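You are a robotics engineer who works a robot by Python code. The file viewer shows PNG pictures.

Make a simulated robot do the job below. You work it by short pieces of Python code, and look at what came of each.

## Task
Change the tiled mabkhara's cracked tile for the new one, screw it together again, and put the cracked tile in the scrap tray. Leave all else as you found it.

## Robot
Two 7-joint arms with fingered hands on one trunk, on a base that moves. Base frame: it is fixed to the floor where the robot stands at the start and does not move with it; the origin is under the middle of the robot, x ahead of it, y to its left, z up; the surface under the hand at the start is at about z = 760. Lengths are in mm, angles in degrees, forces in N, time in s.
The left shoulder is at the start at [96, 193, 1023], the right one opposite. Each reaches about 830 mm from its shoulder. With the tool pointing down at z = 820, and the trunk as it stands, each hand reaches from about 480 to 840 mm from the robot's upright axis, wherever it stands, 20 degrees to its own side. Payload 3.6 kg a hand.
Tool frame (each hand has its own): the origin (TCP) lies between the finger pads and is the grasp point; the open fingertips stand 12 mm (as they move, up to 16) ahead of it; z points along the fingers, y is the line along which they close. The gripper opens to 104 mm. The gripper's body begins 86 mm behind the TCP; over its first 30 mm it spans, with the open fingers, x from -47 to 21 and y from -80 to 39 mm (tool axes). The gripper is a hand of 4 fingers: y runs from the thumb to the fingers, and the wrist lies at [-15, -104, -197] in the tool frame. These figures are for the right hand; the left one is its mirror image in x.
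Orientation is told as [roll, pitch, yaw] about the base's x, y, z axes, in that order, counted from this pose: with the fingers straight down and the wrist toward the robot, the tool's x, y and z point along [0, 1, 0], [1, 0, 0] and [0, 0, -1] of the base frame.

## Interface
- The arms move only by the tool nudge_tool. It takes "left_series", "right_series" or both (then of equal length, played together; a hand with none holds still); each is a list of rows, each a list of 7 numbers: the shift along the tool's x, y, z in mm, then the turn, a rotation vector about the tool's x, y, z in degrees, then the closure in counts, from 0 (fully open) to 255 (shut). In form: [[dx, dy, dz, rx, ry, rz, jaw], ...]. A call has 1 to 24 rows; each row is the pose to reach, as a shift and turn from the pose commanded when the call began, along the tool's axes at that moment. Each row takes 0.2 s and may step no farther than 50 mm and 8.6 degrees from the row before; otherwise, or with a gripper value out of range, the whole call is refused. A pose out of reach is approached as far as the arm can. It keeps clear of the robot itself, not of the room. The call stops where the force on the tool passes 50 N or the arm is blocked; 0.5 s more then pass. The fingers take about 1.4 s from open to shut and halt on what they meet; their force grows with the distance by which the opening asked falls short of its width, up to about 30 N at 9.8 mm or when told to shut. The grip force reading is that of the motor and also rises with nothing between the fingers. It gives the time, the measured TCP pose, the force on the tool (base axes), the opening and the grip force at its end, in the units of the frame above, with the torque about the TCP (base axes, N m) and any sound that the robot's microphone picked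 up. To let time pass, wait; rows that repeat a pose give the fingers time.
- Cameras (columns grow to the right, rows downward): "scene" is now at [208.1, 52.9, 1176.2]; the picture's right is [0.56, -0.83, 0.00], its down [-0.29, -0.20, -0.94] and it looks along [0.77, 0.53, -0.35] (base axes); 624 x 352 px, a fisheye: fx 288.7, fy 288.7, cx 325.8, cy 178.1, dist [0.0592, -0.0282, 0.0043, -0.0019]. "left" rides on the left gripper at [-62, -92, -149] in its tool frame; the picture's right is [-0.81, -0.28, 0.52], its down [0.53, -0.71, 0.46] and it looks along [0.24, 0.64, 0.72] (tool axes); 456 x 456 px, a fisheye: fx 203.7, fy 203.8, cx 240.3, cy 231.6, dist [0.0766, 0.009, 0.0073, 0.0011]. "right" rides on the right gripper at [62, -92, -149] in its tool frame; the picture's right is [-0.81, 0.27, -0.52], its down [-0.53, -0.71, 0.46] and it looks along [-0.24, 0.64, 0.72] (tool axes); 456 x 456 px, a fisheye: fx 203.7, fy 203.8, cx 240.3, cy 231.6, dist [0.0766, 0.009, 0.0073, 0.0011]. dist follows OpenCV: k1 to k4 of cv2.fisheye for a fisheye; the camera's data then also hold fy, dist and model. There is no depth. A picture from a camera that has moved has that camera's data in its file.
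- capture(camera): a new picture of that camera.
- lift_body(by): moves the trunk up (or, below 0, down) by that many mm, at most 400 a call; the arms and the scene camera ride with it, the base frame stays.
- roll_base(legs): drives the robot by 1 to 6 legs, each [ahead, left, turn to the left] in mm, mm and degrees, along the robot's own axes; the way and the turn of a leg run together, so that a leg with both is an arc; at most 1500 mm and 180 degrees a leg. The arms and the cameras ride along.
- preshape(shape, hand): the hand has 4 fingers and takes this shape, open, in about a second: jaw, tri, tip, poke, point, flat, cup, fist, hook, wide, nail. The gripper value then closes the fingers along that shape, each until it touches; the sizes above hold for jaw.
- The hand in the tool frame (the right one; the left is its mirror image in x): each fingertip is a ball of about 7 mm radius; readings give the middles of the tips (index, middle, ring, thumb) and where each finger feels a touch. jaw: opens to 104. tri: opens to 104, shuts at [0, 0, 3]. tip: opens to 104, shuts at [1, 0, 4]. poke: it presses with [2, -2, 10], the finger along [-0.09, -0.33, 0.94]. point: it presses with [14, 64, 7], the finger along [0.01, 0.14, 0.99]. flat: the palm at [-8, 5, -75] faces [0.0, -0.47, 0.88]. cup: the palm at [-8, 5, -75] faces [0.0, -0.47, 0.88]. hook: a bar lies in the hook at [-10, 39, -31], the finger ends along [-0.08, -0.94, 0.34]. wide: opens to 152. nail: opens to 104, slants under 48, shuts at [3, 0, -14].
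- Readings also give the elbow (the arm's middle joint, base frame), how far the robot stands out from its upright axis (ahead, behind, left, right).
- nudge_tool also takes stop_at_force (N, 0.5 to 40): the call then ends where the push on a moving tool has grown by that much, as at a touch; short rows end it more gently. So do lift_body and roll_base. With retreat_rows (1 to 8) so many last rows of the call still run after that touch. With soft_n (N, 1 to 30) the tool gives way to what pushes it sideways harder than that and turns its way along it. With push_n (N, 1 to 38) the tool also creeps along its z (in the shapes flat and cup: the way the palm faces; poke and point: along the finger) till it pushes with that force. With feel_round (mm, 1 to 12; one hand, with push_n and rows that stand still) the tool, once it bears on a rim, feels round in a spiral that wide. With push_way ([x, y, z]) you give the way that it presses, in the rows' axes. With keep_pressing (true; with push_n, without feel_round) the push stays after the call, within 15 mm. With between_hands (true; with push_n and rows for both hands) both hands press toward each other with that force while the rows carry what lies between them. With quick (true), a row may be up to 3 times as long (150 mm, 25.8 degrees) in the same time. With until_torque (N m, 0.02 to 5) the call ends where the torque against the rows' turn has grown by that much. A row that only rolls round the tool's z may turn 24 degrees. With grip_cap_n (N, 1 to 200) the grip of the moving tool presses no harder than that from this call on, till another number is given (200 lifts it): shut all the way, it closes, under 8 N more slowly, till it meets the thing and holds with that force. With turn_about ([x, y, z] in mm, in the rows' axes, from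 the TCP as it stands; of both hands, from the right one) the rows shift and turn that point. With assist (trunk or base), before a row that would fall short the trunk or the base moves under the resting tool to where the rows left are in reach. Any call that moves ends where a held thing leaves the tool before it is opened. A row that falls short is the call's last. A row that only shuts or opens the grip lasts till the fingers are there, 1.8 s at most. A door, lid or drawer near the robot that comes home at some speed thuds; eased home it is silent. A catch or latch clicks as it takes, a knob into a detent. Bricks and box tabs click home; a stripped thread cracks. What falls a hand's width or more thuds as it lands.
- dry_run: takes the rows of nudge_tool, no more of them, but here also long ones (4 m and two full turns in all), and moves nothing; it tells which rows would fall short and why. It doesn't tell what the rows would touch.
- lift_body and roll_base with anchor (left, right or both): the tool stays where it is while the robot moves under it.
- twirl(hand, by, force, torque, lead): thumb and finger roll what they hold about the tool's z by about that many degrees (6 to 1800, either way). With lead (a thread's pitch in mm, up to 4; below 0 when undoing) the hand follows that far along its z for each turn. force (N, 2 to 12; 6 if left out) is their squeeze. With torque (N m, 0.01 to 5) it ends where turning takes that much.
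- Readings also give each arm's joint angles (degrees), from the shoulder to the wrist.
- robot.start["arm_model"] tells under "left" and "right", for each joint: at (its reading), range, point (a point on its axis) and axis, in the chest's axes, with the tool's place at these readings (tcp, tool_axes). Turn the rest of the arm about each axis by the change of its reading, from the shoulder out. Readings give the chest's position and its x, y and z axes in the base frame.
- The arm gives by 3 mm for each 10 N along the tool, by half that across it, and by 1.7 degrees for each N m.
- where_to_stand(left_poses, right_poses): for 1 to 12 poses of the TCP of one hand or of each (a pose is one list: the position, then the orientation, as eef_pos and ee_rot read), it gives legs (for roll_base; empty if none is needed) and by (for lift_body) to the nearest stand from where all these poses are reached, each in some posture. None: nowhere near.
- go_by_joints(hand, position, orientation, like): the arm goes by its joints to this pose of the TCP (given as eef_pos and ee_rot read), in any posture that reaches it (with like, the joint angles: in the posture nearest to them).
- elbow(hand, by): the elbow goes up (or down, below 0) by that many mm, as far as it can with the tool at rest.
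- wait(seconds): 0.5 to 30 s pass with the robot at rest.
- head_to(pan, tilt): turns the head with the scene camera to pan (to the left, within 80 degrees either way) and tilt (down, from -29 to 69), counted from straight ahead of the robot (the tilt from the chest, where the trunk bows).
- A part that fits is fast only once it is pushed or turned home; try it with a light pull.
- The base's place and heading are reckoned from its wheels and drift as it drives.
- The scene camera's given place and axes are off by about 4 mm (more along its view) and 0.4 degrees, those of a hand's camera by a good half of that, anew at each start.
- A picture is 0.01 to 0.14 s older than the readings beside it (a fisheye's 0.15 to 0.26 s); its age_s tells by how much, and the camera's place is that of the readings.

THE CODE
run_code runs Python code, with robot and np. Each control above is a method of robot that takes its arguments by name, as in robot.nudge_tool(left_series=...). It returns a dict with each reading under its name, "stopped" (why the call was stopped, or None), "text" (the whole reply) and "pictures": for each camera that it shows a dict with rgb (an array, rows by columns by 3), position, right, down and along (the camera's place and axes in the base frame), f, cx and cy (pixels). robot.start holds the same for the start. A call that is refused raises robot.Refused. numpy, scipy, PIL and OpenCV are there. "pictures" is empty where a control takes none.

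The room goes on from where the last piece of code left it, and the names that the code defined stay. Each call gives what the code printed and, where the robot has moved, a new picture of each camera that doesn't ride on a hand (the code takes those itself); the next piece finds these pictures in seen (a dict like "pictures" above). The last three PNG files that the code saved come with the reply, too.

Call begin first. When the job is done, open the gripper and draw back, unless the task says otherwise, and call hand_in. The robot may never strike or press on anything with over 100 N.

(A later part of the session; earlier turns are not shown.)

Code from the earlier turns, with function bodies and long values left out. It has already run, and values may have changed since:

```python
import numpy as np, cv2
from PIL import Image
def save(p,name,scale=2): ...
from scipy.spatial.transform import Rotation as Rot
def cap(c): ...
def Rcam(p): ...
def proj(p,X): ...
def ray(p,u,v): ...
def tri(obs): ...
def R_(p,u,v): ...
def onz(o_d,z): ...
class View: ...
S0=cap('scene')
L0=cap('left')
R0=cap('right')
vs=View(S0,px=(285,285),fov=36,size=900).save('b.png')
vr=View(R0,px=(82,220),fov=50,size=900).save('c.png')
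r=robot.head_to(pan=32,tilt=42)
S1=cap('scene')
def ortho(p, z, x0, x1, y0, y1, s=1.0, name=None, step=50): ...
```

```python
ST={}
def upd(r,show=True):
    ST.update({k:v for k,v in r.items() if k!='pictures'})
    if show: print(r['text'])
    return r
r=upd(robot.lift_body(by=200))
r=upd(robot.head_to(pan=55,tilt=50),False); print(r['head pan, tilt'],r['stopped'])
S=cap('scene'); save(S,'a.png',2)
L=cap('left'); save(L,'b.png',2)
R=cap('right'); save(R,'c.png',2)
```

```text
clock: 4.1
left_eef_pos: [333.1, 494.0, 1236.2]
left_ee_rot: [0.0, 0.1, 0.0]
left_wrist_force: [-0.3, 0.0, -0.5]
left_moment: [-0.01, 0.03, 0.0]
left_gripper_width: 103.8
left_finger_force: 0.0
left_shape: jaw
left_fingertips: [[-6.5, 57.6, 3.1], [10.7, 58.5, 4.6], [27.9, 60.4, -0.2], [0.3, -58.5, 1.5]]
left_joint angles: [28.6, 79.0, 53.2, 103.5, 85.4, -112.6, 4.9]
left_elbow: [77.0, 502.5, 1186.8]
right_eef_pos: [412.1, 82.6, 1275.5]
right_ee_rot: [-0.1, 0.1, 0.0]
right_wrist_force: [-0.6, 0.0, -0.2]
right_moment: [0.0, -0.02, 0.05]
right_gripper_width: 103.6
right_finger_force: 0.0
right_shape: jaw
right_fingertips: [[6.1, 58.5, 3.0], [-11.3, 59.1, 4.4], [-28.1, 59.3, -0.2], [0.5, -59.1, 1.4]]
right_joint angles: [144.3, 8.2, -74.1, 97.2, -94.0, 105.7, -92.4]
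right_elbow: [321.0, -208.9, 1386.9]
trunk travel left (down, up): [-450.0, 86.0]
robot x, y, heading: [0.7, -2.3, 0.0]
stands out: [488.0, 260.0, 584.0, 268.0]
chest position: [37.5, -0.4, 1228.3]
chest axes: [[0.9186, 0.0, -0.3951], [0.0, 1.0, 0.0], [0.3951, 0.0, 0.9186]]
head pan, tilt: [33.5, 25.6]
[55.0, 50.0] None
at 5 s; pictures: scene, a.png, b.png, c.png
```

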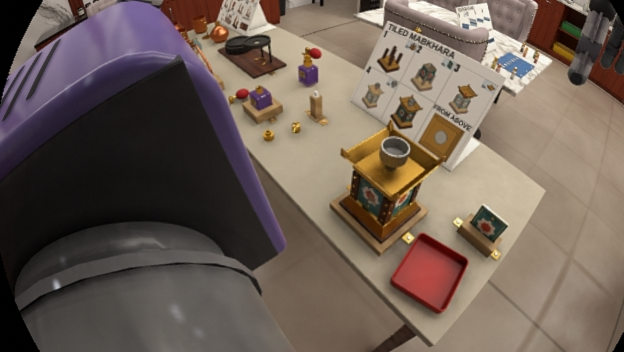

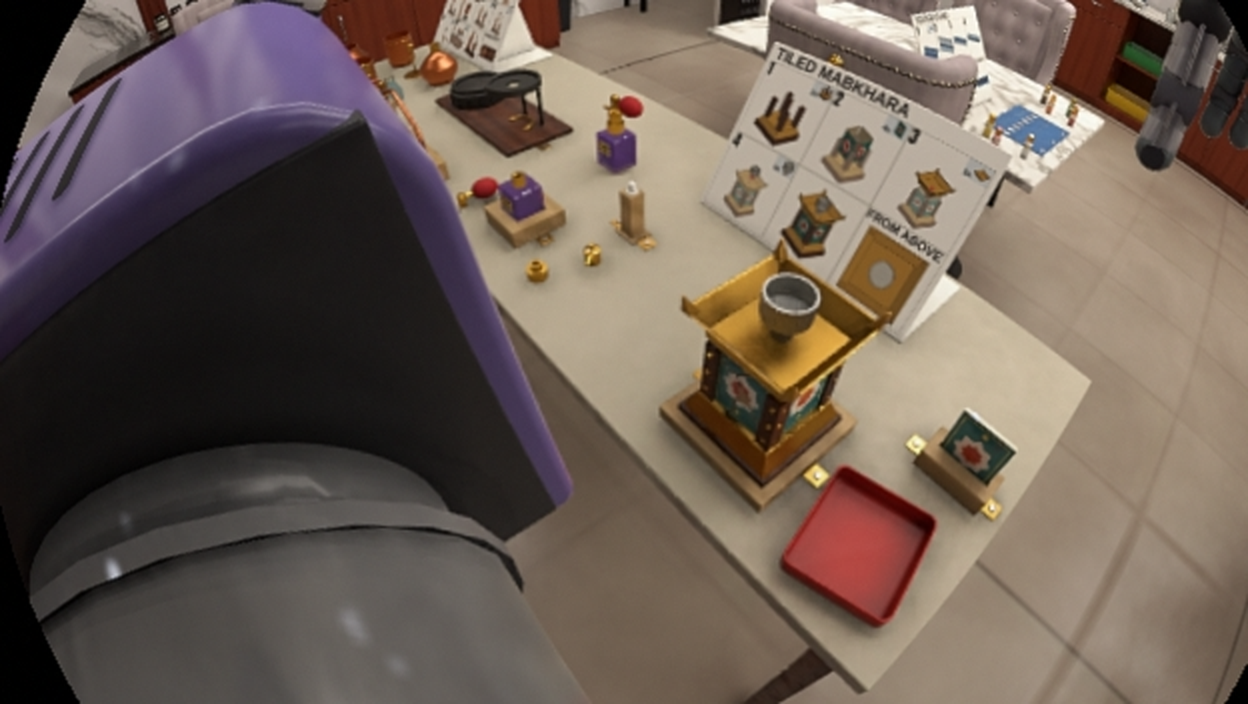

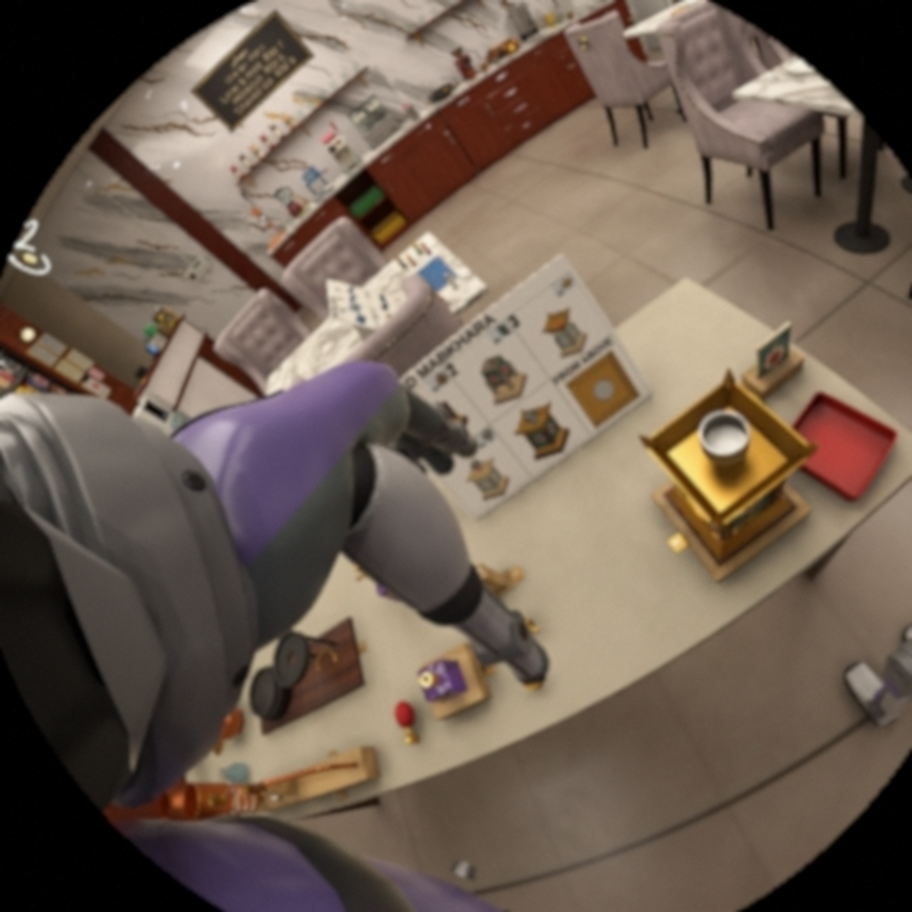

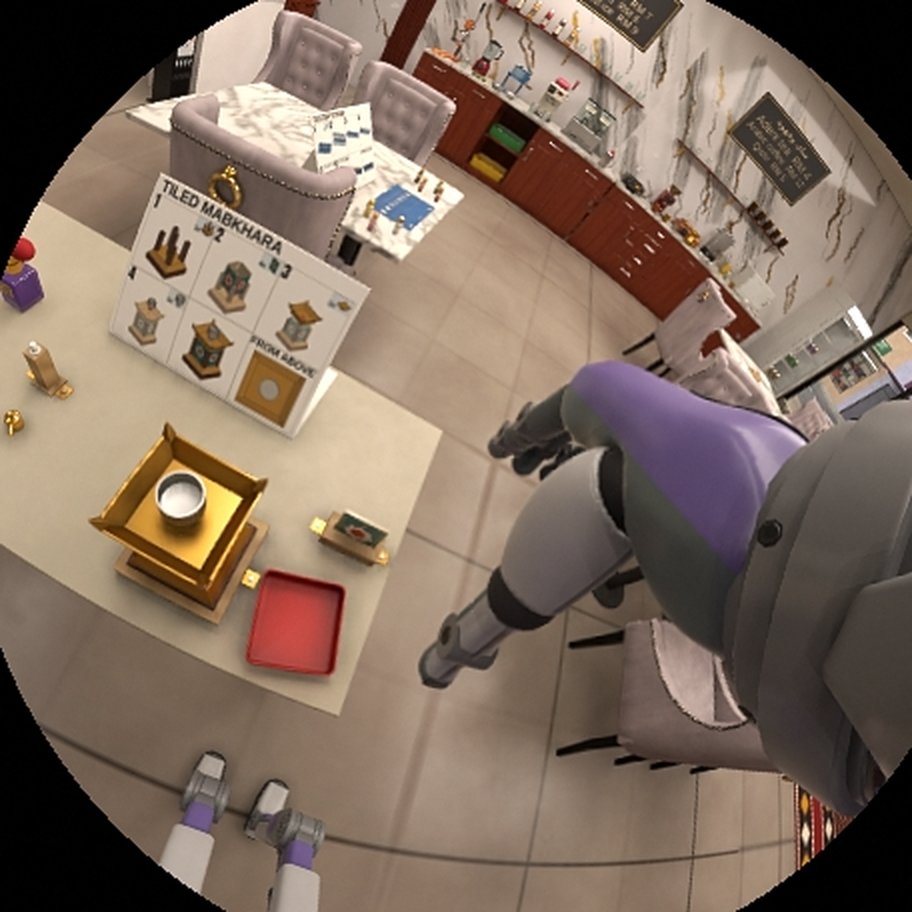

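```python
r=upd(robot.roll_base(legs=[[-50,260,0]]))
r=upd(robot.head_to(pan=0,tilt=45),False); print(r['head pan, tilt'],r['stopped'])
S=cap('scene'); save(S,'a.png',2)
```

```text
clock: 8.4
left_eef_pos: [276.7, 748.4, 1237.9]
left_ee_rot: [-0.1, -0.1, 0.2]
left_wrist_force: [-0.1, 0.1, -0.2]
left_moment: [0.0, 0.02, 0.05]
left_gripper_width: 103.8
left_finger_force: 0.1
left_shape: jaw
left_fingertips: [[-6.5, 57.6, 3.1], [10.7, 58.5, 4.6], [27.9, 60.4, -0.2], [0.3, -58.5, 1.5]]
left_joint angles: [28.7, 79.0, 53.3, 103.5, 85.4, -112.6, 5.0]
left_elbow: [24.8, 755.1, 1184.6]
right_eef_pos: [360.8, 336.3, 1276.3]
right_ee_rot: [-0.1, 0.0, 0.3]
right_wrist_force: [-0.4, 0.3, -0.5]
right_moment: [0.0, -0.03, -0.01]
right_gripper_width: 103.6
right_finger_force: 0.0
right_shape: jaw
right_fingertips: [[6.1, 58.5, 3.0], [-11.3, 59.1, 4.4], [-28.1, 59.3, -0.2], [0.5, -59.1, 1.4]]
right_joint angles: [144.5, 8.1, -74.0, 97.1, -94.0, 105.8, -92.4]
right_elbow: [273.3, 43.4, 1388.5]
trunk travel left (down, up): [-450.0, 87.0]
robot x, y, heading: [-47.4, 254.0, 0.1]
stands out: [488.0, 260.0, 584.0, 268.0]
chest position: [-11.4, 251.9, 1229.6]
chest axes: [[0.9186, 0.0056, -0.3951], [-0.0058, 1.0, 0.0005], [0.395, 0.0019, 0.9187]]
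head pan, tilt: [55.0, 50.0]
[31.0, 47.7] None
at 10 s; pictures: scene, a.png
```

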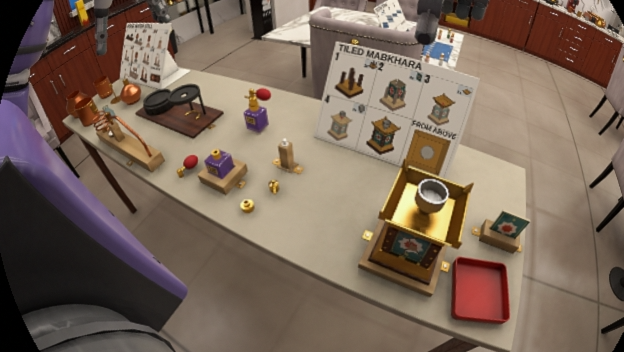

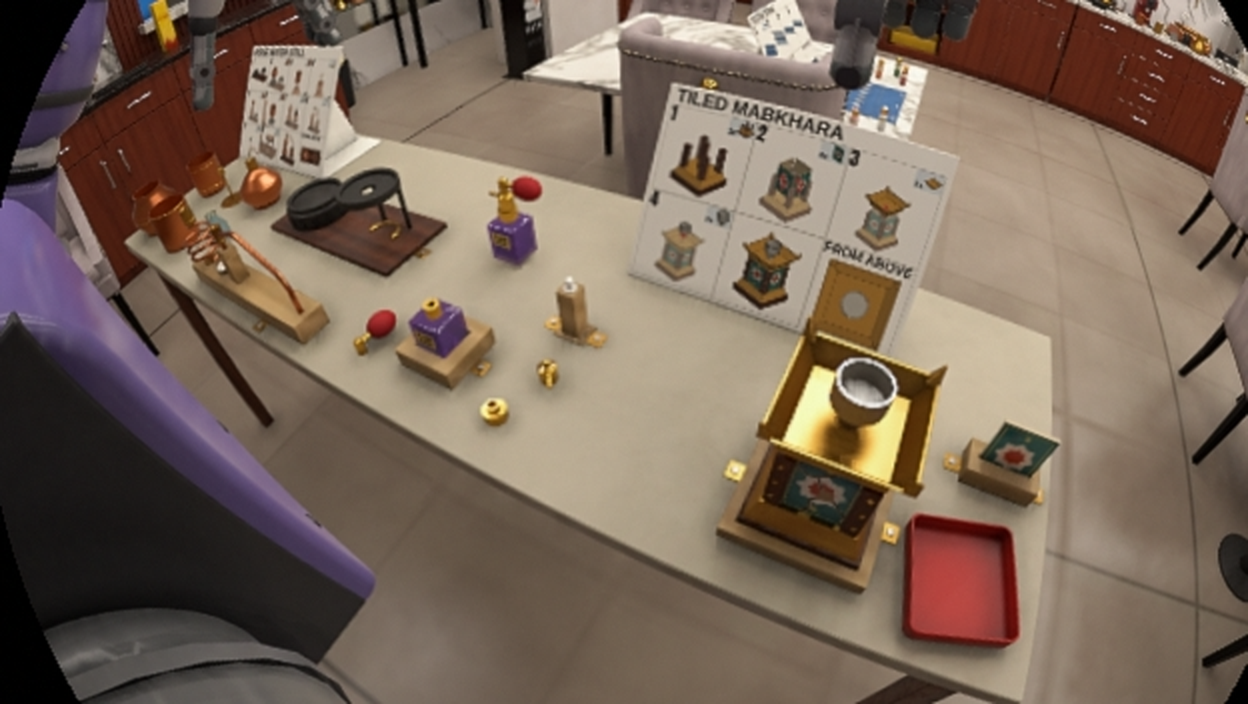

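```python
R00=np.array([[0,1,0],[1,0,0],[0,0,-1]],float).T
def rpy2R(rpy): return Rot.from_euler('xyz',rpy,degrees=True).as_matrix()@R00
def R2rpy(R): return Rot.from_matrix(R@R00.T).as_euler('xyz',degrees=True)
def pose(h): return np.array(ST[h+'_eef_pos'],float), rpy2R(ST[h+'_ee_rot'])
JAW={'left':0,'right':0}
def rows_to(h,pos,rpy=None,jaw=None,step=30,astep=6,n=None,hold=0,start=None):
    p0,Ra=pose(h) if start is None else start
    Rb=Ra if rpy is None else (rpy2R(rpy) if np.ndim(rpy)==1 else rpy)
    d=Ra.T@(np.array(pos,float)-p0); rv=Rot.from_matrix(Ra.T@Rb).as_rotvec(degrees=True)
    if n is None: n=int(max(1,np.ceil(np.linalg.norm(d)/step),np.ceil(np.linalg.norm(rv)/astep)))
    j=JAW[h] if jaw is None else jaw
    rows=[[*map(float,d*(i/n)),*map(float,rv*(i/n)),j] for i in range(1,n+1)]
    return rows+[rows[-1]]*hold
def brief(r,h):
    print(h,'t',r['clock'],'pos',r[h+'_eef_pos'],'rot',r[h+'_ee_rot'],'F',r[h+'_wrist_force'],'M',r[h+'_moment'],'w',r[h+'_gripper_width'],'ff',r[h+'_finger_force'],'stopped',r['stopped'])
    ex={k:v for k,v in r.items() if k not in KNOWN}
    if ex: print('   extra',ex)
KNOWN=set(robot.start.keys())
def nudge(h,rows,show=True,**kw):
    r=robot.nudge_tool(**{h+'_series':rows},**kw); upd(r,False); JAW[h]=rows[-1][6]
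    if show: brief(r,h)
    return r
def move(h,pos,rpy=None,jaw=None,step=30,astep=6,n=None,hold=0,show=True,**kw):
    rows=rows_to(h,pos,rpy,jaw,step,astep,n,hold)
    while len(rows)>24:
        r=nudge(h,rows[:20],show,**kw)
        if r['stopped']: return r
        rows=rows_to(h,pos,rpy,jaw,step,astep,None,hold)
    return nudge(h,rows,show,**kw)
AM=robot.start['arm_model']
def fk(h,q,full=False):
    m=AM[h]; T=np.eye(4); pts=[]
    for i in range(7):
        a=np.array(m['axis'][i]); a=a/np.linalg.norm(a); pt=np.array(m['point'][i])
        pts.append(T[:3,:3]@pt+T[:3,3])
        Ri=Rot.from_rotvec(a*np.radians(q[i]-m['at'][i])).as_matrix()
        Ti=np.eye(4);Ti[:3,:3]=Ri;Ti[:3,3]=pt-Ri@pt; T=T@Ti
    C=np.array(ST['chest axes']).T; c=np.array(ST['chest position'])
    P=C@(T[:3,:3]@np.array(m['tcp'])+T[:3,3])+c; Rr=C@T[:3,:3]@np.array(m['tool_axes']).T
    return (P,Rr,[C@x+c for x in pts]) if full else (P,Rr)
for h in ('left','right'):
    P,Rr=fk(h,ST[h+'_joint angles']); print(P,R2rpy(Rr),ST[h+'_eef_pos'])
from scipy.optimize import least_squares
def ik(h,pos,rpy,q0=None,w=0.02):
    rg=np.array(AM[h]['range']); Rb=rpy2R(rpy); mid=rg.mean(1); half=(rg[:,1]-rg[:,0])/2
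    q0=np.clip(ST[h+'_joint angles'] if q0 is None else q0,rg[:,0]+1,rg[:,1]-1)
    def f(q):
        P,Rr=fk(h,q); return np.r_[P-pos,Rot.from_matrix(Rr.T@Rb).as_rotvec(degrees=True)*3,((q-mid)/half)**4*1.0]
    s=least_squares(f,q0,bounds=(rg[:,0],rg[:,1])); return np.round(s.x,0),round(float(np.linalg.norm(s.fun[:6])),1),np.round(fk(h,s.x,True)[2][3])
for h,pos,rpy in [('right',[446,294,965],[0,0,30]),('right',[446,294,1050],[0,0,30]),('right',[400,290,880],[0,0,4]),('right',[400,290,990],[0,0,4]),('right',[595,90,850],[0,0,4]),('right',[435,100,830],[0,0,4]),('right',[450,520,800],[0,0,45]),('left',[446,294,965],[0,0,-20]),('left',[446,294,1050],[0,0,-20]),('left',[450,520,800],[0,0,-20]),('left',[600,520,800],[0,0,0])]:
    print(h,pos,rpy,ik(h,np.array(pos,float),rpy))
```

```text
[ 277.66315498  749.01247567 1235.75671559] [-0.03228414 -0.08262696  0.30593334] [278.3, 749.0, 1237.9]
[ 360.27298178  338.15371678 1276.2657289 ] [-0.00547214 -0.03214792  0.3737502 ] [360.4, 337.8, 1277.8]
right [446, 294, 965] [0, 0, 30] (array([ 113.,   26., -100.,  109., -127.,   61., -115.]), 0.0, array([ 301.,  -49., 1212.]))
right [446, 294, 1050] [0, 0, 30] (array([ 122.,   27.,  -95.,  110., -115.,   66., -120.]), 0.0, array([ 297.,  -53., 1260.]))
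right [400, 290, 880] [0, 0, 4] (array([ 110.,   16., -114.,  112., -141.,   76.,  -72.]), 0.0, array([3.140e+02, 1.000e+00, 1.189e+03]))
right [400, 290, 990] [0, 0, 4] (array([ 124.,   19., -107.,  119., -125.,   80.,  -77.]), 0.0, array([ 309.,  -10., 1266.]))
right [595, 90, 850] [0, 0, 4] (array([ 101.,   34., -103.,   74., -128.,   43., -122.]), 0.0, array([ 275.,  -90., 1156.]))
right [435, 100, 830] [0, 0, 4] (array([  86.,   51.,  -94.,  114., -154.,   61., -102.]), 0.0, array([ 201., -164., 1118.]))
right [450, 520, 800] [0, 0, 45] (array([  89.,  -19., -103.,   45., -126.,   39., -142.]), 0.0, array([ 264.,  193., 1097.]))
left [446, 294, 965] [0, 0, -20] (array([100.,  38., -86., 116.,  47., -72.,  62.]), 0.0, array([ 261.,  618., 1162.]))
left [446, 294, 1050] [0, 0, -20] (array([115.,  39., -87., 117.,  61., -74.,  62.]), 0.0, array([ 266.,  619., 1229.]))
left [450, 520, 800] [0, 0, -20] (array([ 52.,  58., -50.,  99.,  48., -43.,  18.]), 0.0, array([ 108.,  700., 1066.]))
left [600, 520, 800] [0, 0, 0] (array([ 72.,  34., -54.,  62.,  41., -48.,  26.]), 0.0, array([ 220.,  603., 1053.]))
at 10 s; pictures: none, as the robot has not moved
```

```python
move('right',[430,110,1110],[0,0,10],step=35)
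move('left',[430,520,1110],[0,0,-10],step=35)
r=upd(robot.head_to(pan=0,tilt=45))
S2=cap('scene'); save(S2,'a.png',2)
L2=cap('left'); save(L2,'b.png',2)
R2=cap('right'); save(R2,'c.png',2)
```

```text
right t 11.9 pos [430.5, 108.0, 1109.1] rot [0.0, 0.2, 10.1] F [-1.1, 0.0, 0.1] M [0.0, -0.03, 0.03] w 103.8 ff 0.0 stopped None
   extra {"right joints allow a turn about the tool's z of": [320.0, -30.0]}
left t 14.1 pos [430.8, 521.8, 1107.3] rot [0.0, 0.3, -9.9] F [-0.5, 0.6, 0.2] M [0.01, 0.0, 0.0] w 103.8 ff 0.1 stopped None
   extra {"left joints allow a turn about the tool's z of": [160.0, -130.0]}
clock: 15.4
left_eef_pos: [430.0, 522.2, 1106.4]
left_ee_rot: [-0.1, 0.1, -9.9]
left_wrist_force: [0.3, 0.4, -0.5]
left_moment: [0.02, 0.03, -0.02]
left_gripper_width: 103.8
left_finger_force: 0.1
left_shape: jaw
left_fingertips: [[-6.5, 57.6, 3.1], [10.7, 58.5, 4.6], [27.9, 60.4, -0.2], [0.3, -58.5, 1.5]]
left_joint angles: [-3.0, 116.8, 29.9, 119.7, 87.8, -48.7, 41.1]
left_elbow: [93.6, 717.7, 1348.5]
right_eef_pos: [430.0, 108.8, 1110.1]
right_ee_rot: [0.0, 0.2, 10.1]
right_wrist_force: [0.2, -0.4, 0.1]
right_moment: [0.02, -0.02, 0.01]
right_gripper_width: 103.8
right_finger_force: 0.1
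right_shape: jaw
right_fingertips: [[6.1, 58.5, 3.0], [-11.3, 59.1, 4.4], [-28.1, 59.3, -0.2], [0.5, -59.1, 1.4]]
right_joint angles: [122.5, 55.7, -83.3, 123.7, -109.3, 79.9, -120.1]
right_elbow: [206.5, -181.1, 1253.9]
trunk travel left (down, up): [-450.0, 87.0]
robot x, y, heading: [-47.5, 254.3, 0.1]
stands out: [560.0, 260.0, 542.0, 499.0]
chest position: [-11.7, 252.5, 1228.6]
chest axes: [[0.919, 0.0054, -0.3943], [-0.0059, 1.0, 0.0], [0.3943, 0.0023, 0.919]]
head pan, tilt: [-0.1, 45.0]
at 15 s; pictures: scene, a.png, b.png, c.png
```

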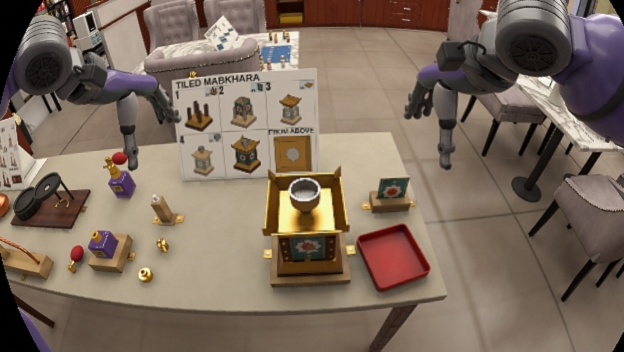

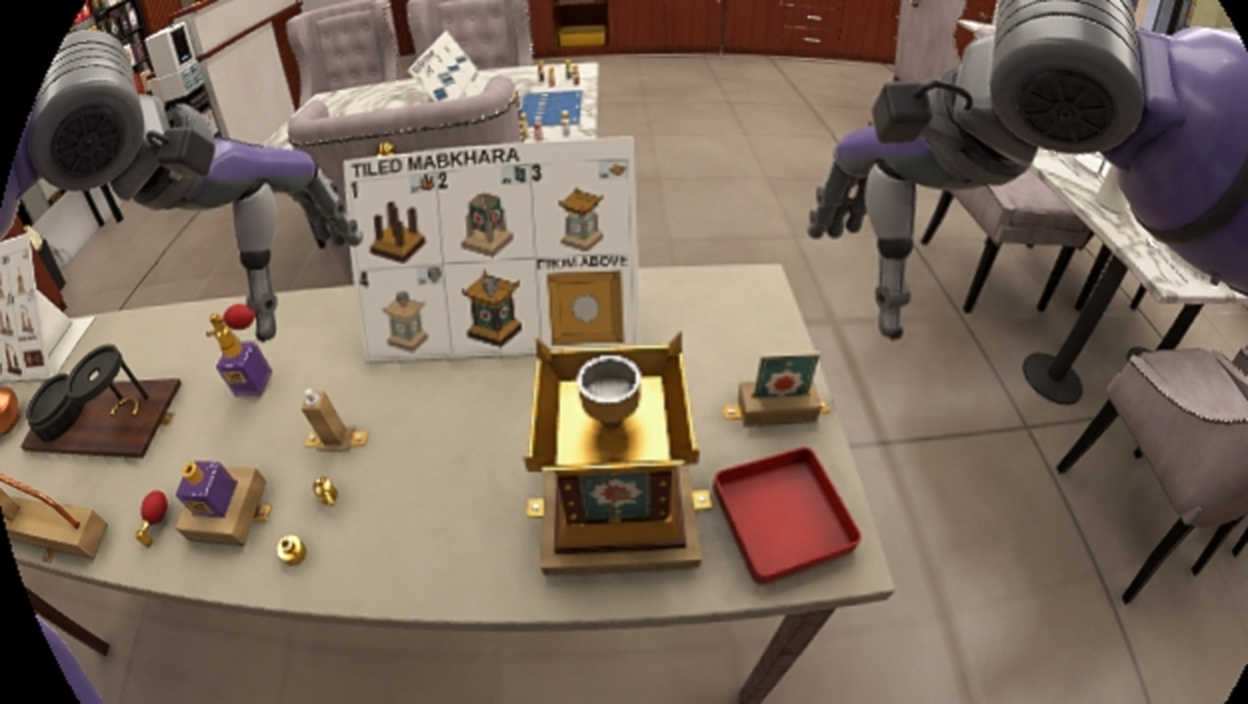

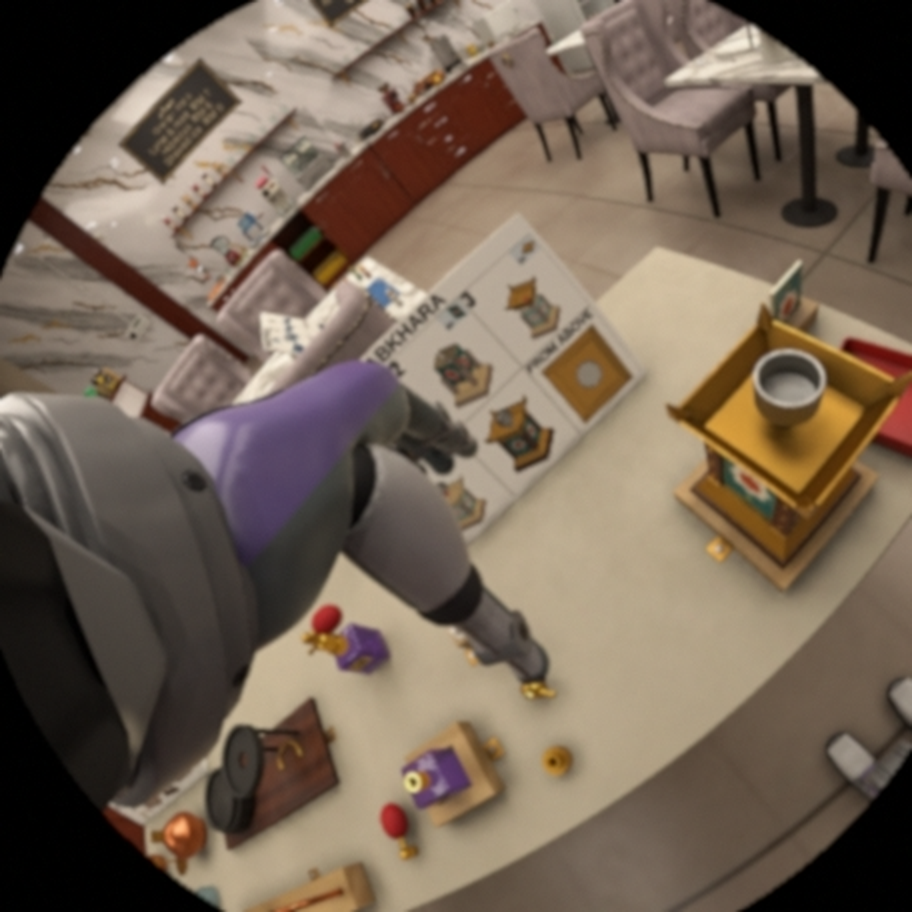

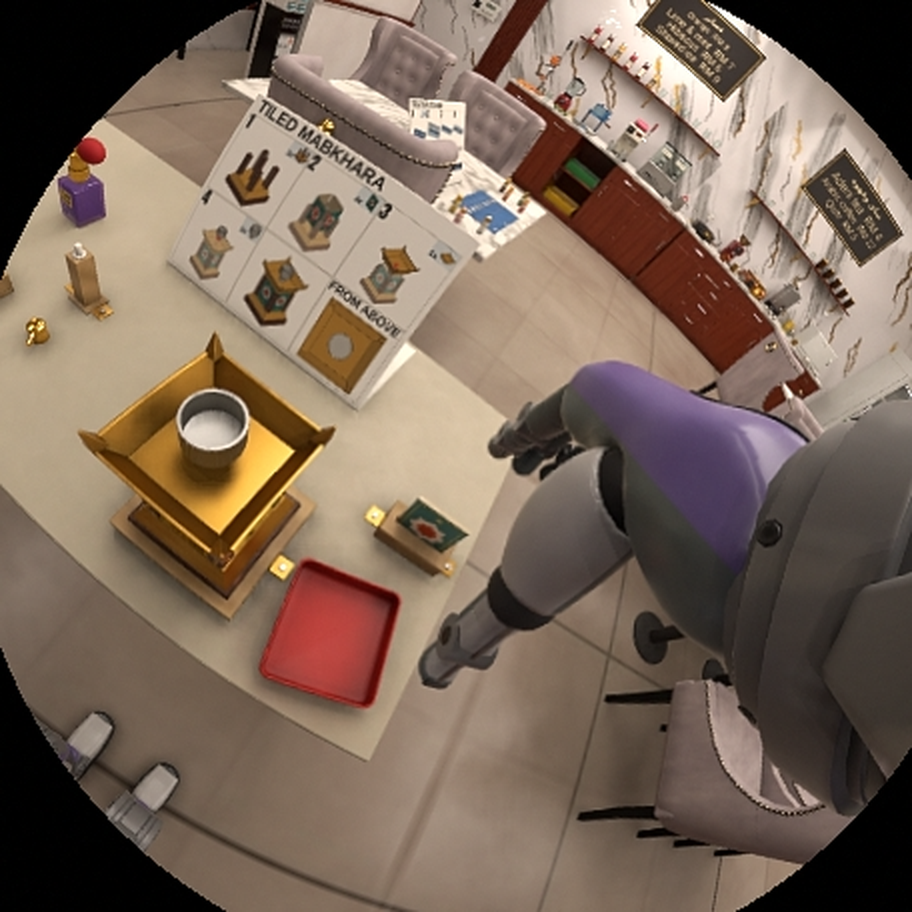

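```python
VIEWS=[]
def shot(c,tag=''):
    r=robot.capture(camera=c); p=r['pictures'][c]; p['cam']=c; p['tag']=tag
    if 'right_eef_pos' in r: upd(r,False)
    p['st']=dict(ST); VIEWS.append(p); return p
r=robot.capture(camera='right'); print([k for k in r.keys()])
shot('right','r0'); shot('left','l0'); shot('scene','s0')
move('left',[400,640,1110],[0,0,0],step=35)
for i,(pos,rpy) in enumerate([([500,180,1070],[0,0,35]),([540,300,1100],[0,-25,45]),([580,330,1100],[-10,-35,40]),([480,270,1070],[0,0,60]),([420,230,1060],[0,15,20])]):
    move('right',pos,rpy,step=35,hold=1)
    robot.wait(seconds=0.5)
    p=shot('right','r%d'%(i+1))
    if i==2: View(p,target=[740,480,900],fov=75,size=1100).save('a.png')
    if i==3: save(p,'b.png')
    if i==4: save(p,'c.png')
```

```text
['stopped', 'text', 'taken', 'pictures']
left t 16.7 pos [400.8, 637.7, 1112.2] rot [-0.2, 0.0, -0.2] F [0.1, -0.8, 0.3] M [-0.02, -0.01, -0.01] w 103.8 ff 0.1 stopped None
   extra {"left joints allow a turn about the tool's z of": [180.0, -160.0]}
right t 18.2 pos [500.4, 180.0, 1069.6] rot [-0.1, 0.0, 34.9] F [0.2, 0.0, 0.8] M [-0.01, 0.02, -0.04] w 103.8 ff 0.0 stopped None
   extra {"right joints allow a turn about the tool's z of": [170.0, -10.0]}
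right t 20.2 pos [539.5, 302.4, 1100.2] rot [0.0, -25.3, 45.4] F [0.7, 0.8, 0.3] M [0.0, 0.01, -0.01] w 103.8 ff 0.0 stopped None
   extra {"right joints allow a turn about the tool's z of": [180.0, -10.0]}
right t 21.8 pos [581.0, 326.2, 1099.7] rot [-10.1, -34.8, 39.5] F [-0.6, 0.6, -0.7] M [-0.04, 0.01, 0.01] w 103.8 ff 0.0 stopped None
   extra {"right joints allow a turn about the tool's z of": [10.0, -30.0]}
right t 25.6 pos [477.1, 271.0, 1069.8] rot [-0.4, -0.5, 59.0] F [0.2, 0.1, 0.2] M [0.0, -0.02, -0.03] w 103.8 ff 0.0 stopped None
   extra {"right joints allow a turn about the tool's z of": [170.0, 0.0]}
right t 28.0 pos [422.3, 229.4, 1060.1] rot [0.0, 15.7, 21.1] F [0.1, 0.3, -0.5] M [0.0, 0.04, 0.01] w 103.8 ff 0.0 stopped None
   extra {"right joints allow a turn about the tool's z of": [130.0, -30.0]}
at 29 s; pictures: scene, a.png, b.png, c.png
```

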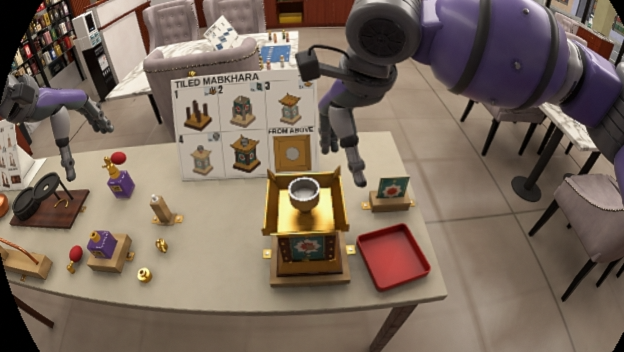

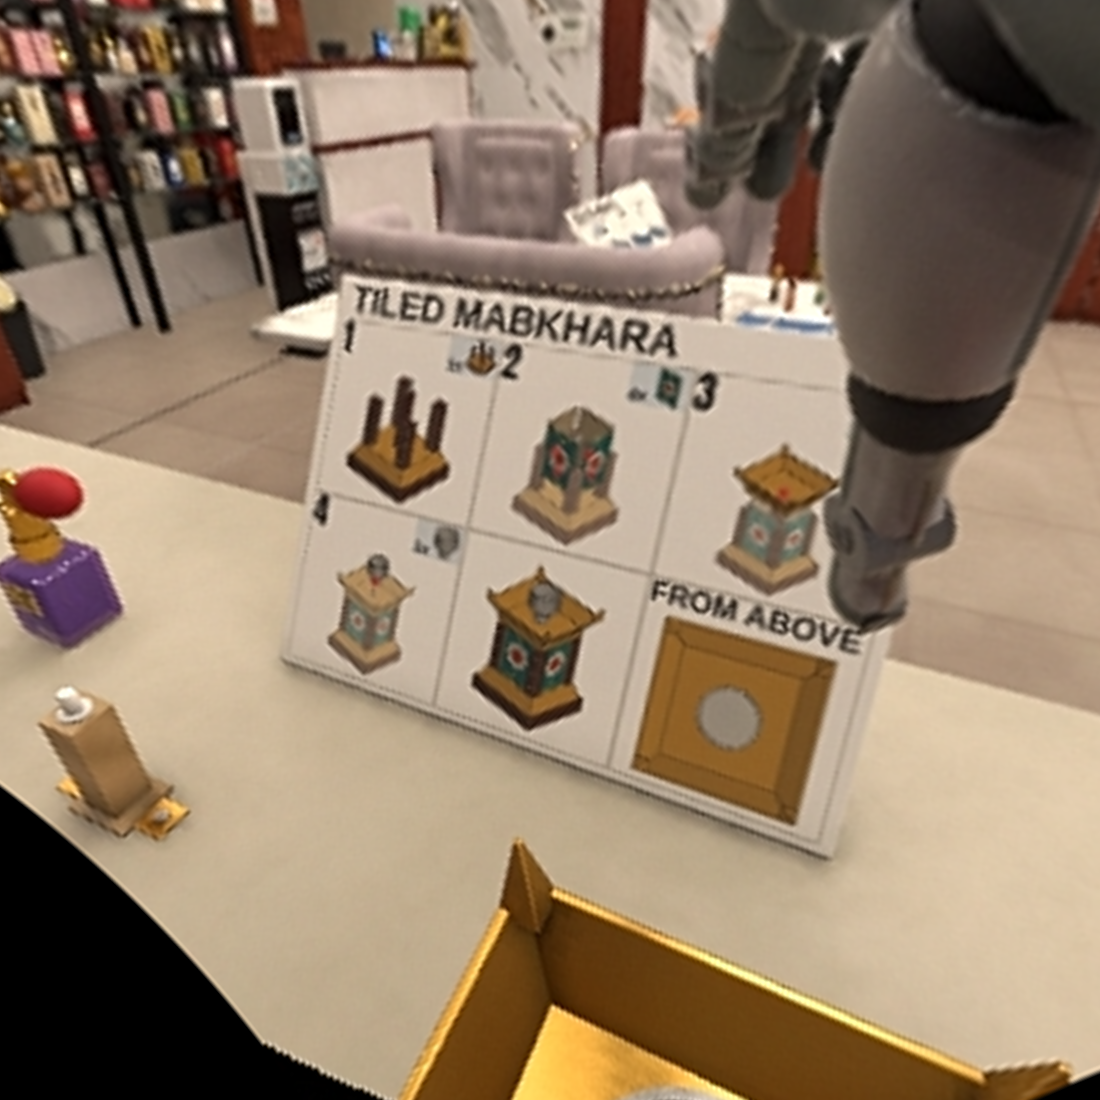

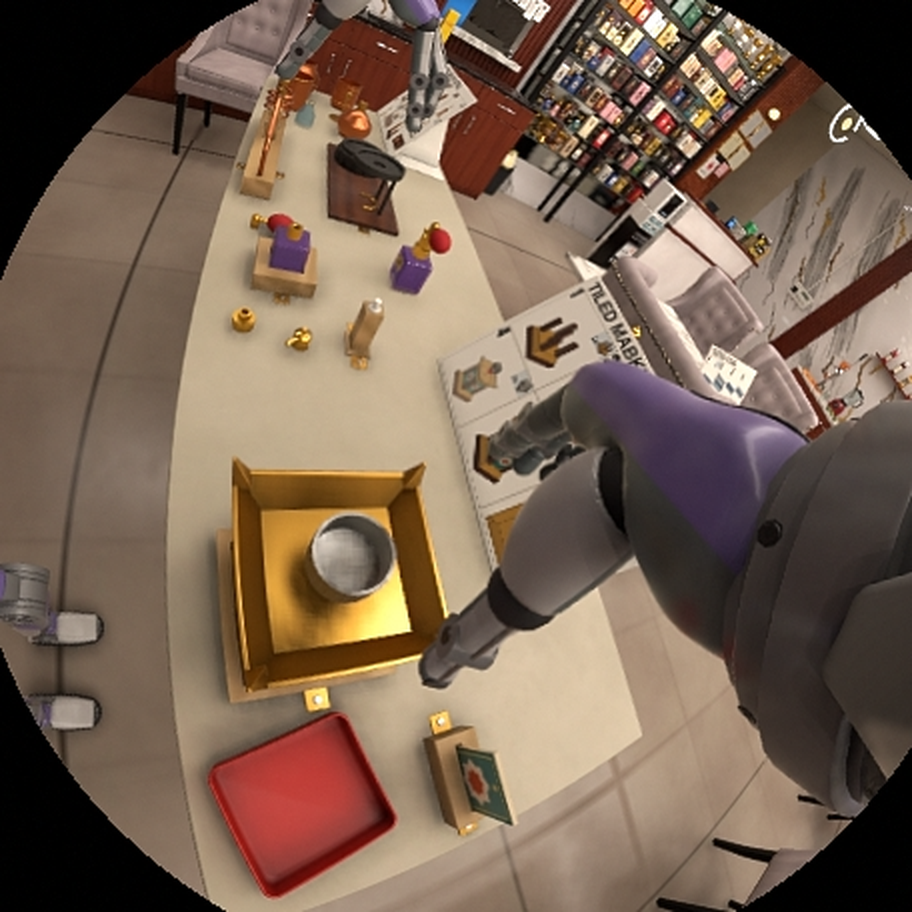

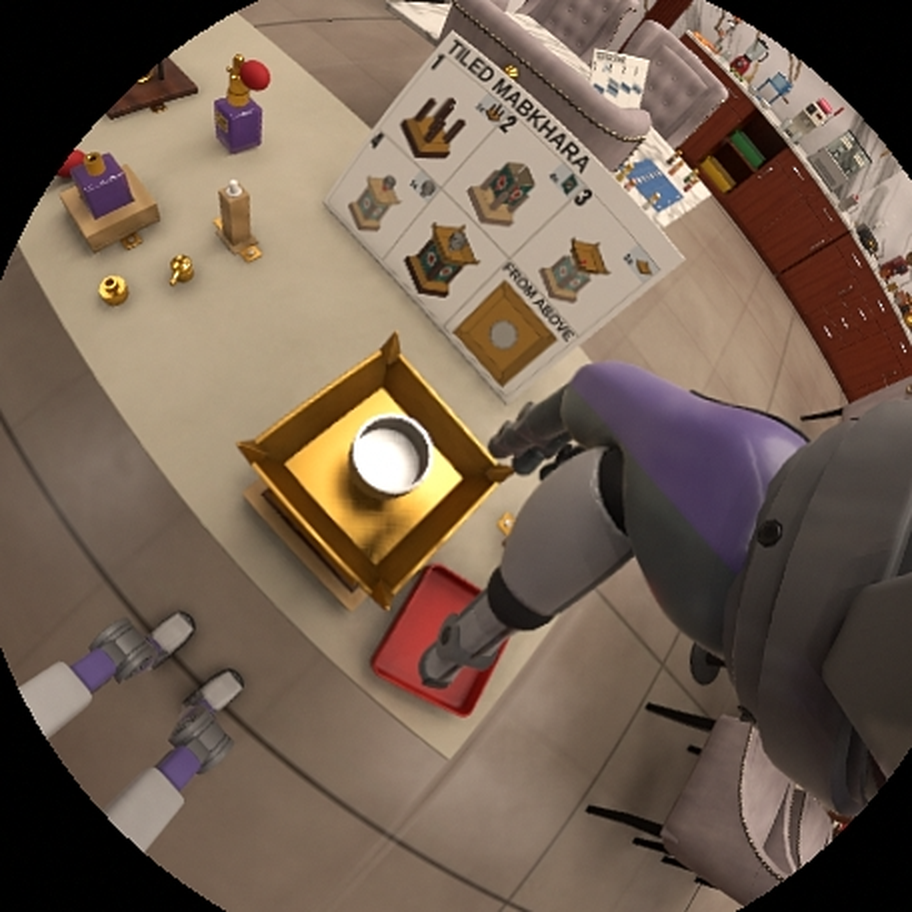

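```python
sift=cv2.SIFT_create(contrastThreshold=0.02)
def rays_cam(p,uv):
    x=(uv[:,0]-p['cx'])/p['f']; y=(uv[:,1]-p['cy'])/p['fy']; td=np.maximum(np.hypot(x,y),1e-9); k=p['dist']; th=td.copy()
    for i in range(12):
        f=th*(1+k[0]*th**2+k[1]*th**4+k[2]*th**6+k[3]*th**8)-td
        th-=f/(1+3*k[0]*th**2+5*k[1]*th**4+7*k[2]*th**6+9*k[3]*th**8)
    return np.stack([x/td*np.sin(th),y/td*np.sin(th),np.cos(th)],1)
def feats(p):
    if 'kp' in p: return
    g=cv2.cvtColor(p['rgb'],cv2.COLOR_RGB2GRAY); g=cv2.resize(g,None,fx=2,fy=2,interpolation=cv2.INTER_CUBIC)
    kp,de=sift.detectAndCompute(g,None)
    uv=(np.array([k.pt for k in kp])-0.25+0.5)/2-0.5
    p['kp']=uv;p['de']=de;p['rc']=rays_cam(p,uv)
def orth(M):
    U,_,Vt=np.linalg.svd(M); return U@Vt
def campose(p,x=None):
    Rr=orth(Rcam(p)); o=np.array(p.get('position0',p['position']),float)
    if 'R0' in p: Rr=p['R0']
    if x is None: return o,Rr
    return o+Rr@x[:3], Rr@Rot.from_rotvec(np.radians(x[3:6])).as_matrix()
def epi(o1,d1,o2,d2):
    b=o2-o1; b=b/np.linalg.norm(b); n1=np.cross(b,d1); n2=np.cross(b,d2)
    e=(n1*d2).sum(1); return e/np.sqrt((n1**2).sum(1)+(n2**2).sum(1))
def match(p,q):
    feats(p);feats(q)
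    ms=cv2.BFMatcher().knnMatch(p['de'],q['de'],k=2)
    ij=np.array([(a.queryIdx,a.trainIdx) for a,b in ms if a.distance<0.75*b.distance])
    if len(ij)==0: return ij
    if p['cam']==q['cam']: ij=ij[np.linalg.norm(p['kp'][ij[:,0]]-q['kp'][ij[:,1]],axis=1)>4]
    o1,R1=campose(p);o2,R2_=campose(q)
    e=epi(o1,p['rc'][ij[:,0]]@R1.T,o2,q['rc'][ij[:,1]]@R2_.T)
    return ij[np.abs(e)<0.02]
def pairs(VS):
    PP=[]
    for i in range(len(VS)):
        for j in range(i+1,len(VS)):
            if np.linalg.norm(VS[i]['position']-VS[j]['position'])<20: continue
            ij=match(VS[i],VS[j])
            if len(ij)>=8: PP.append((i,j,ij))
    return PP
PP=pairs(VIEWS); print([(VIEWS[i]['tag'],VIEWS[j]['tag'],len(ij)) for i,j,ij in PP])
CI={'right':0,'left':1,'scene':2}
def res(x,VS,PP,per=True):
    out=[]; cp=[]
    for k,p in enumerate(VS):
        c=CI[p['cam']]; xx=x[6*c:6*c+6].copy()
        if per: xx=xx+x[18+6*k:24+6*k]
        cp.append(campose(p,xx))
    for i,j,ij in PP:
        out.append(epi(cp[i][0],VS[i]['rc'][ij[:,0]]@cp[i][1].T,cp[j][0],VS[j]['rc'][ij[:,1]]@cp[j][1].T)*204/0.3)
    return np.concatenate(out)
def calib(VS,PP):
    sig=np.r_[[2]*3,[.25]*3,[2]*3,[.25]*3,[3,3,5],[.4]*3,np.tile([.5]*3+[.08]*3,len(VS))]
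    def f(x):
        e=res(x,VS,PP); e=np.sign(e)*np.sqrt(2*np.log1p(e**2/2))
        return np.r_[e,x/sig]
    s=least_squares(f,np.zeros(len(sig)),x_scale=sig)
    cov=np.linalg.inv(s.jac.T@s.jac)
    print('med',np.median(np.abs(res(s.x*0,VS,PP)))*.3,np.median(np.abs(res(s.x,VS,PP)))*.3)
    print(np.round(s.x.reshape(-1,6),2)); print(np.round(np.sqrt(np.diag(cov))[:18].reshape(3,6),2)); return s.x
X=calib(VIEWS,PP)
```

```text
[('r0', 'l0', 139), ('r0', 's0', 279), ('r0', 'r1', 798), ('r0', 'r2', 252), ('r0', 'r3', 271), ('r0', 'r4', 299), ('r0', 'r5', 536), ('l0', 's0', 72), ('l0', 'r1', 90), ('l0', 'r2', 43), ('l0', 'r3', 44), ('l0', 'r4', 26), ('l0', 'r5', 51), ('s0', 'r1', 273), ('s0', 'r2', 158), ('s0', 'r3', 186), ('s0', 'r4', 151), ('s0', 'r5', 246), ('r1', 'r2', 535), ('r1', 'r3', 452), ('r1', 'r4', 656), ('r1', 'r5', 529), ('r2', 'r3', 955), ('r2', 'r4', 725), ('r2', 'r5', 217), ('r3', 'r4', 527), ('r3', 'r5', 331), ('r4', 'r5', 196)]
med 0.3315751925081906 0.10601405482267359
[[-0.2   0.7  -0.95 -0.17 -0.08  0.18]
 [ 0.83  0.13 -1.36  0.16  0.11  0.05]
 [ 1.61 -1.42 -4.39 -0.03  0.09 -0.12]
 [ 0.19 -0.07 -0.7   0.01 -0.1  -0.02]
 [ 0.05  0.01 -0.09  0.02  0.01  0.01]
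 [ 0.04 -0.04 -0.04 -0.    0.   -0.  ]
 [-0.78 -0.44  0.81  0.16  0.02 -0.  ]
 [ 0.6  -0.23 -0.46 -0.03 -0.04 -0.06]
 [-0.09  0.36  0.09 -0.06 -0.01  0.06]
 [ 0.15  0.46  0.23 -0.08  0.04  0.05]
 [-0.09 -0.04 -0.04 -0.01  0.08 -0.01]]
[[0.74 0.64 0.58 0.1  0.08 0.08]
 [0.95 1.04 0.86 0.1  0.12 0.11]
 [0.96 1.02 1.26 0.12 0.11 0.11]]
at 29 s; pictures: none, as the robot has not moved
```

```python
CAL={c:X[6*i:6*i+6].copy() for c,i in CI.items()}
def fix(p,extra=0):
    if 'R0' not in p: p['R0']=orth(Rcam(p)); p['position0']=np.array(p['position'],float)
    o,Rr=campose(p,CAL[p['cam']]+extra); p['position']=o; p['right'],p['down'],p['along']=Rr.T
    return p
for k,p in enumerate(VIEWS): fix(p,X[18+6*k:24+6*k])
def shot(c,tag=''):
    p=robot.capture(camera=c)['pictures'][c]; p['cam']=c; p['tag']=tag; p['st']=dict(ST); fix(p); VIEWS.append(p); return p
V={p['tag']:p for p in VIEWS}
va=View(V['r0'],[446,294,920],fov=42,size=900).save('a.png')
vb=View(V['r4'],[446,294,950],fov=50,size=900).save('b.png')
vc=View(V['s0'],[446,294,890],fov=30,size=900).save('c.png')
```

```text
at 29 s; pictures: a.png, b.png, c.png
```

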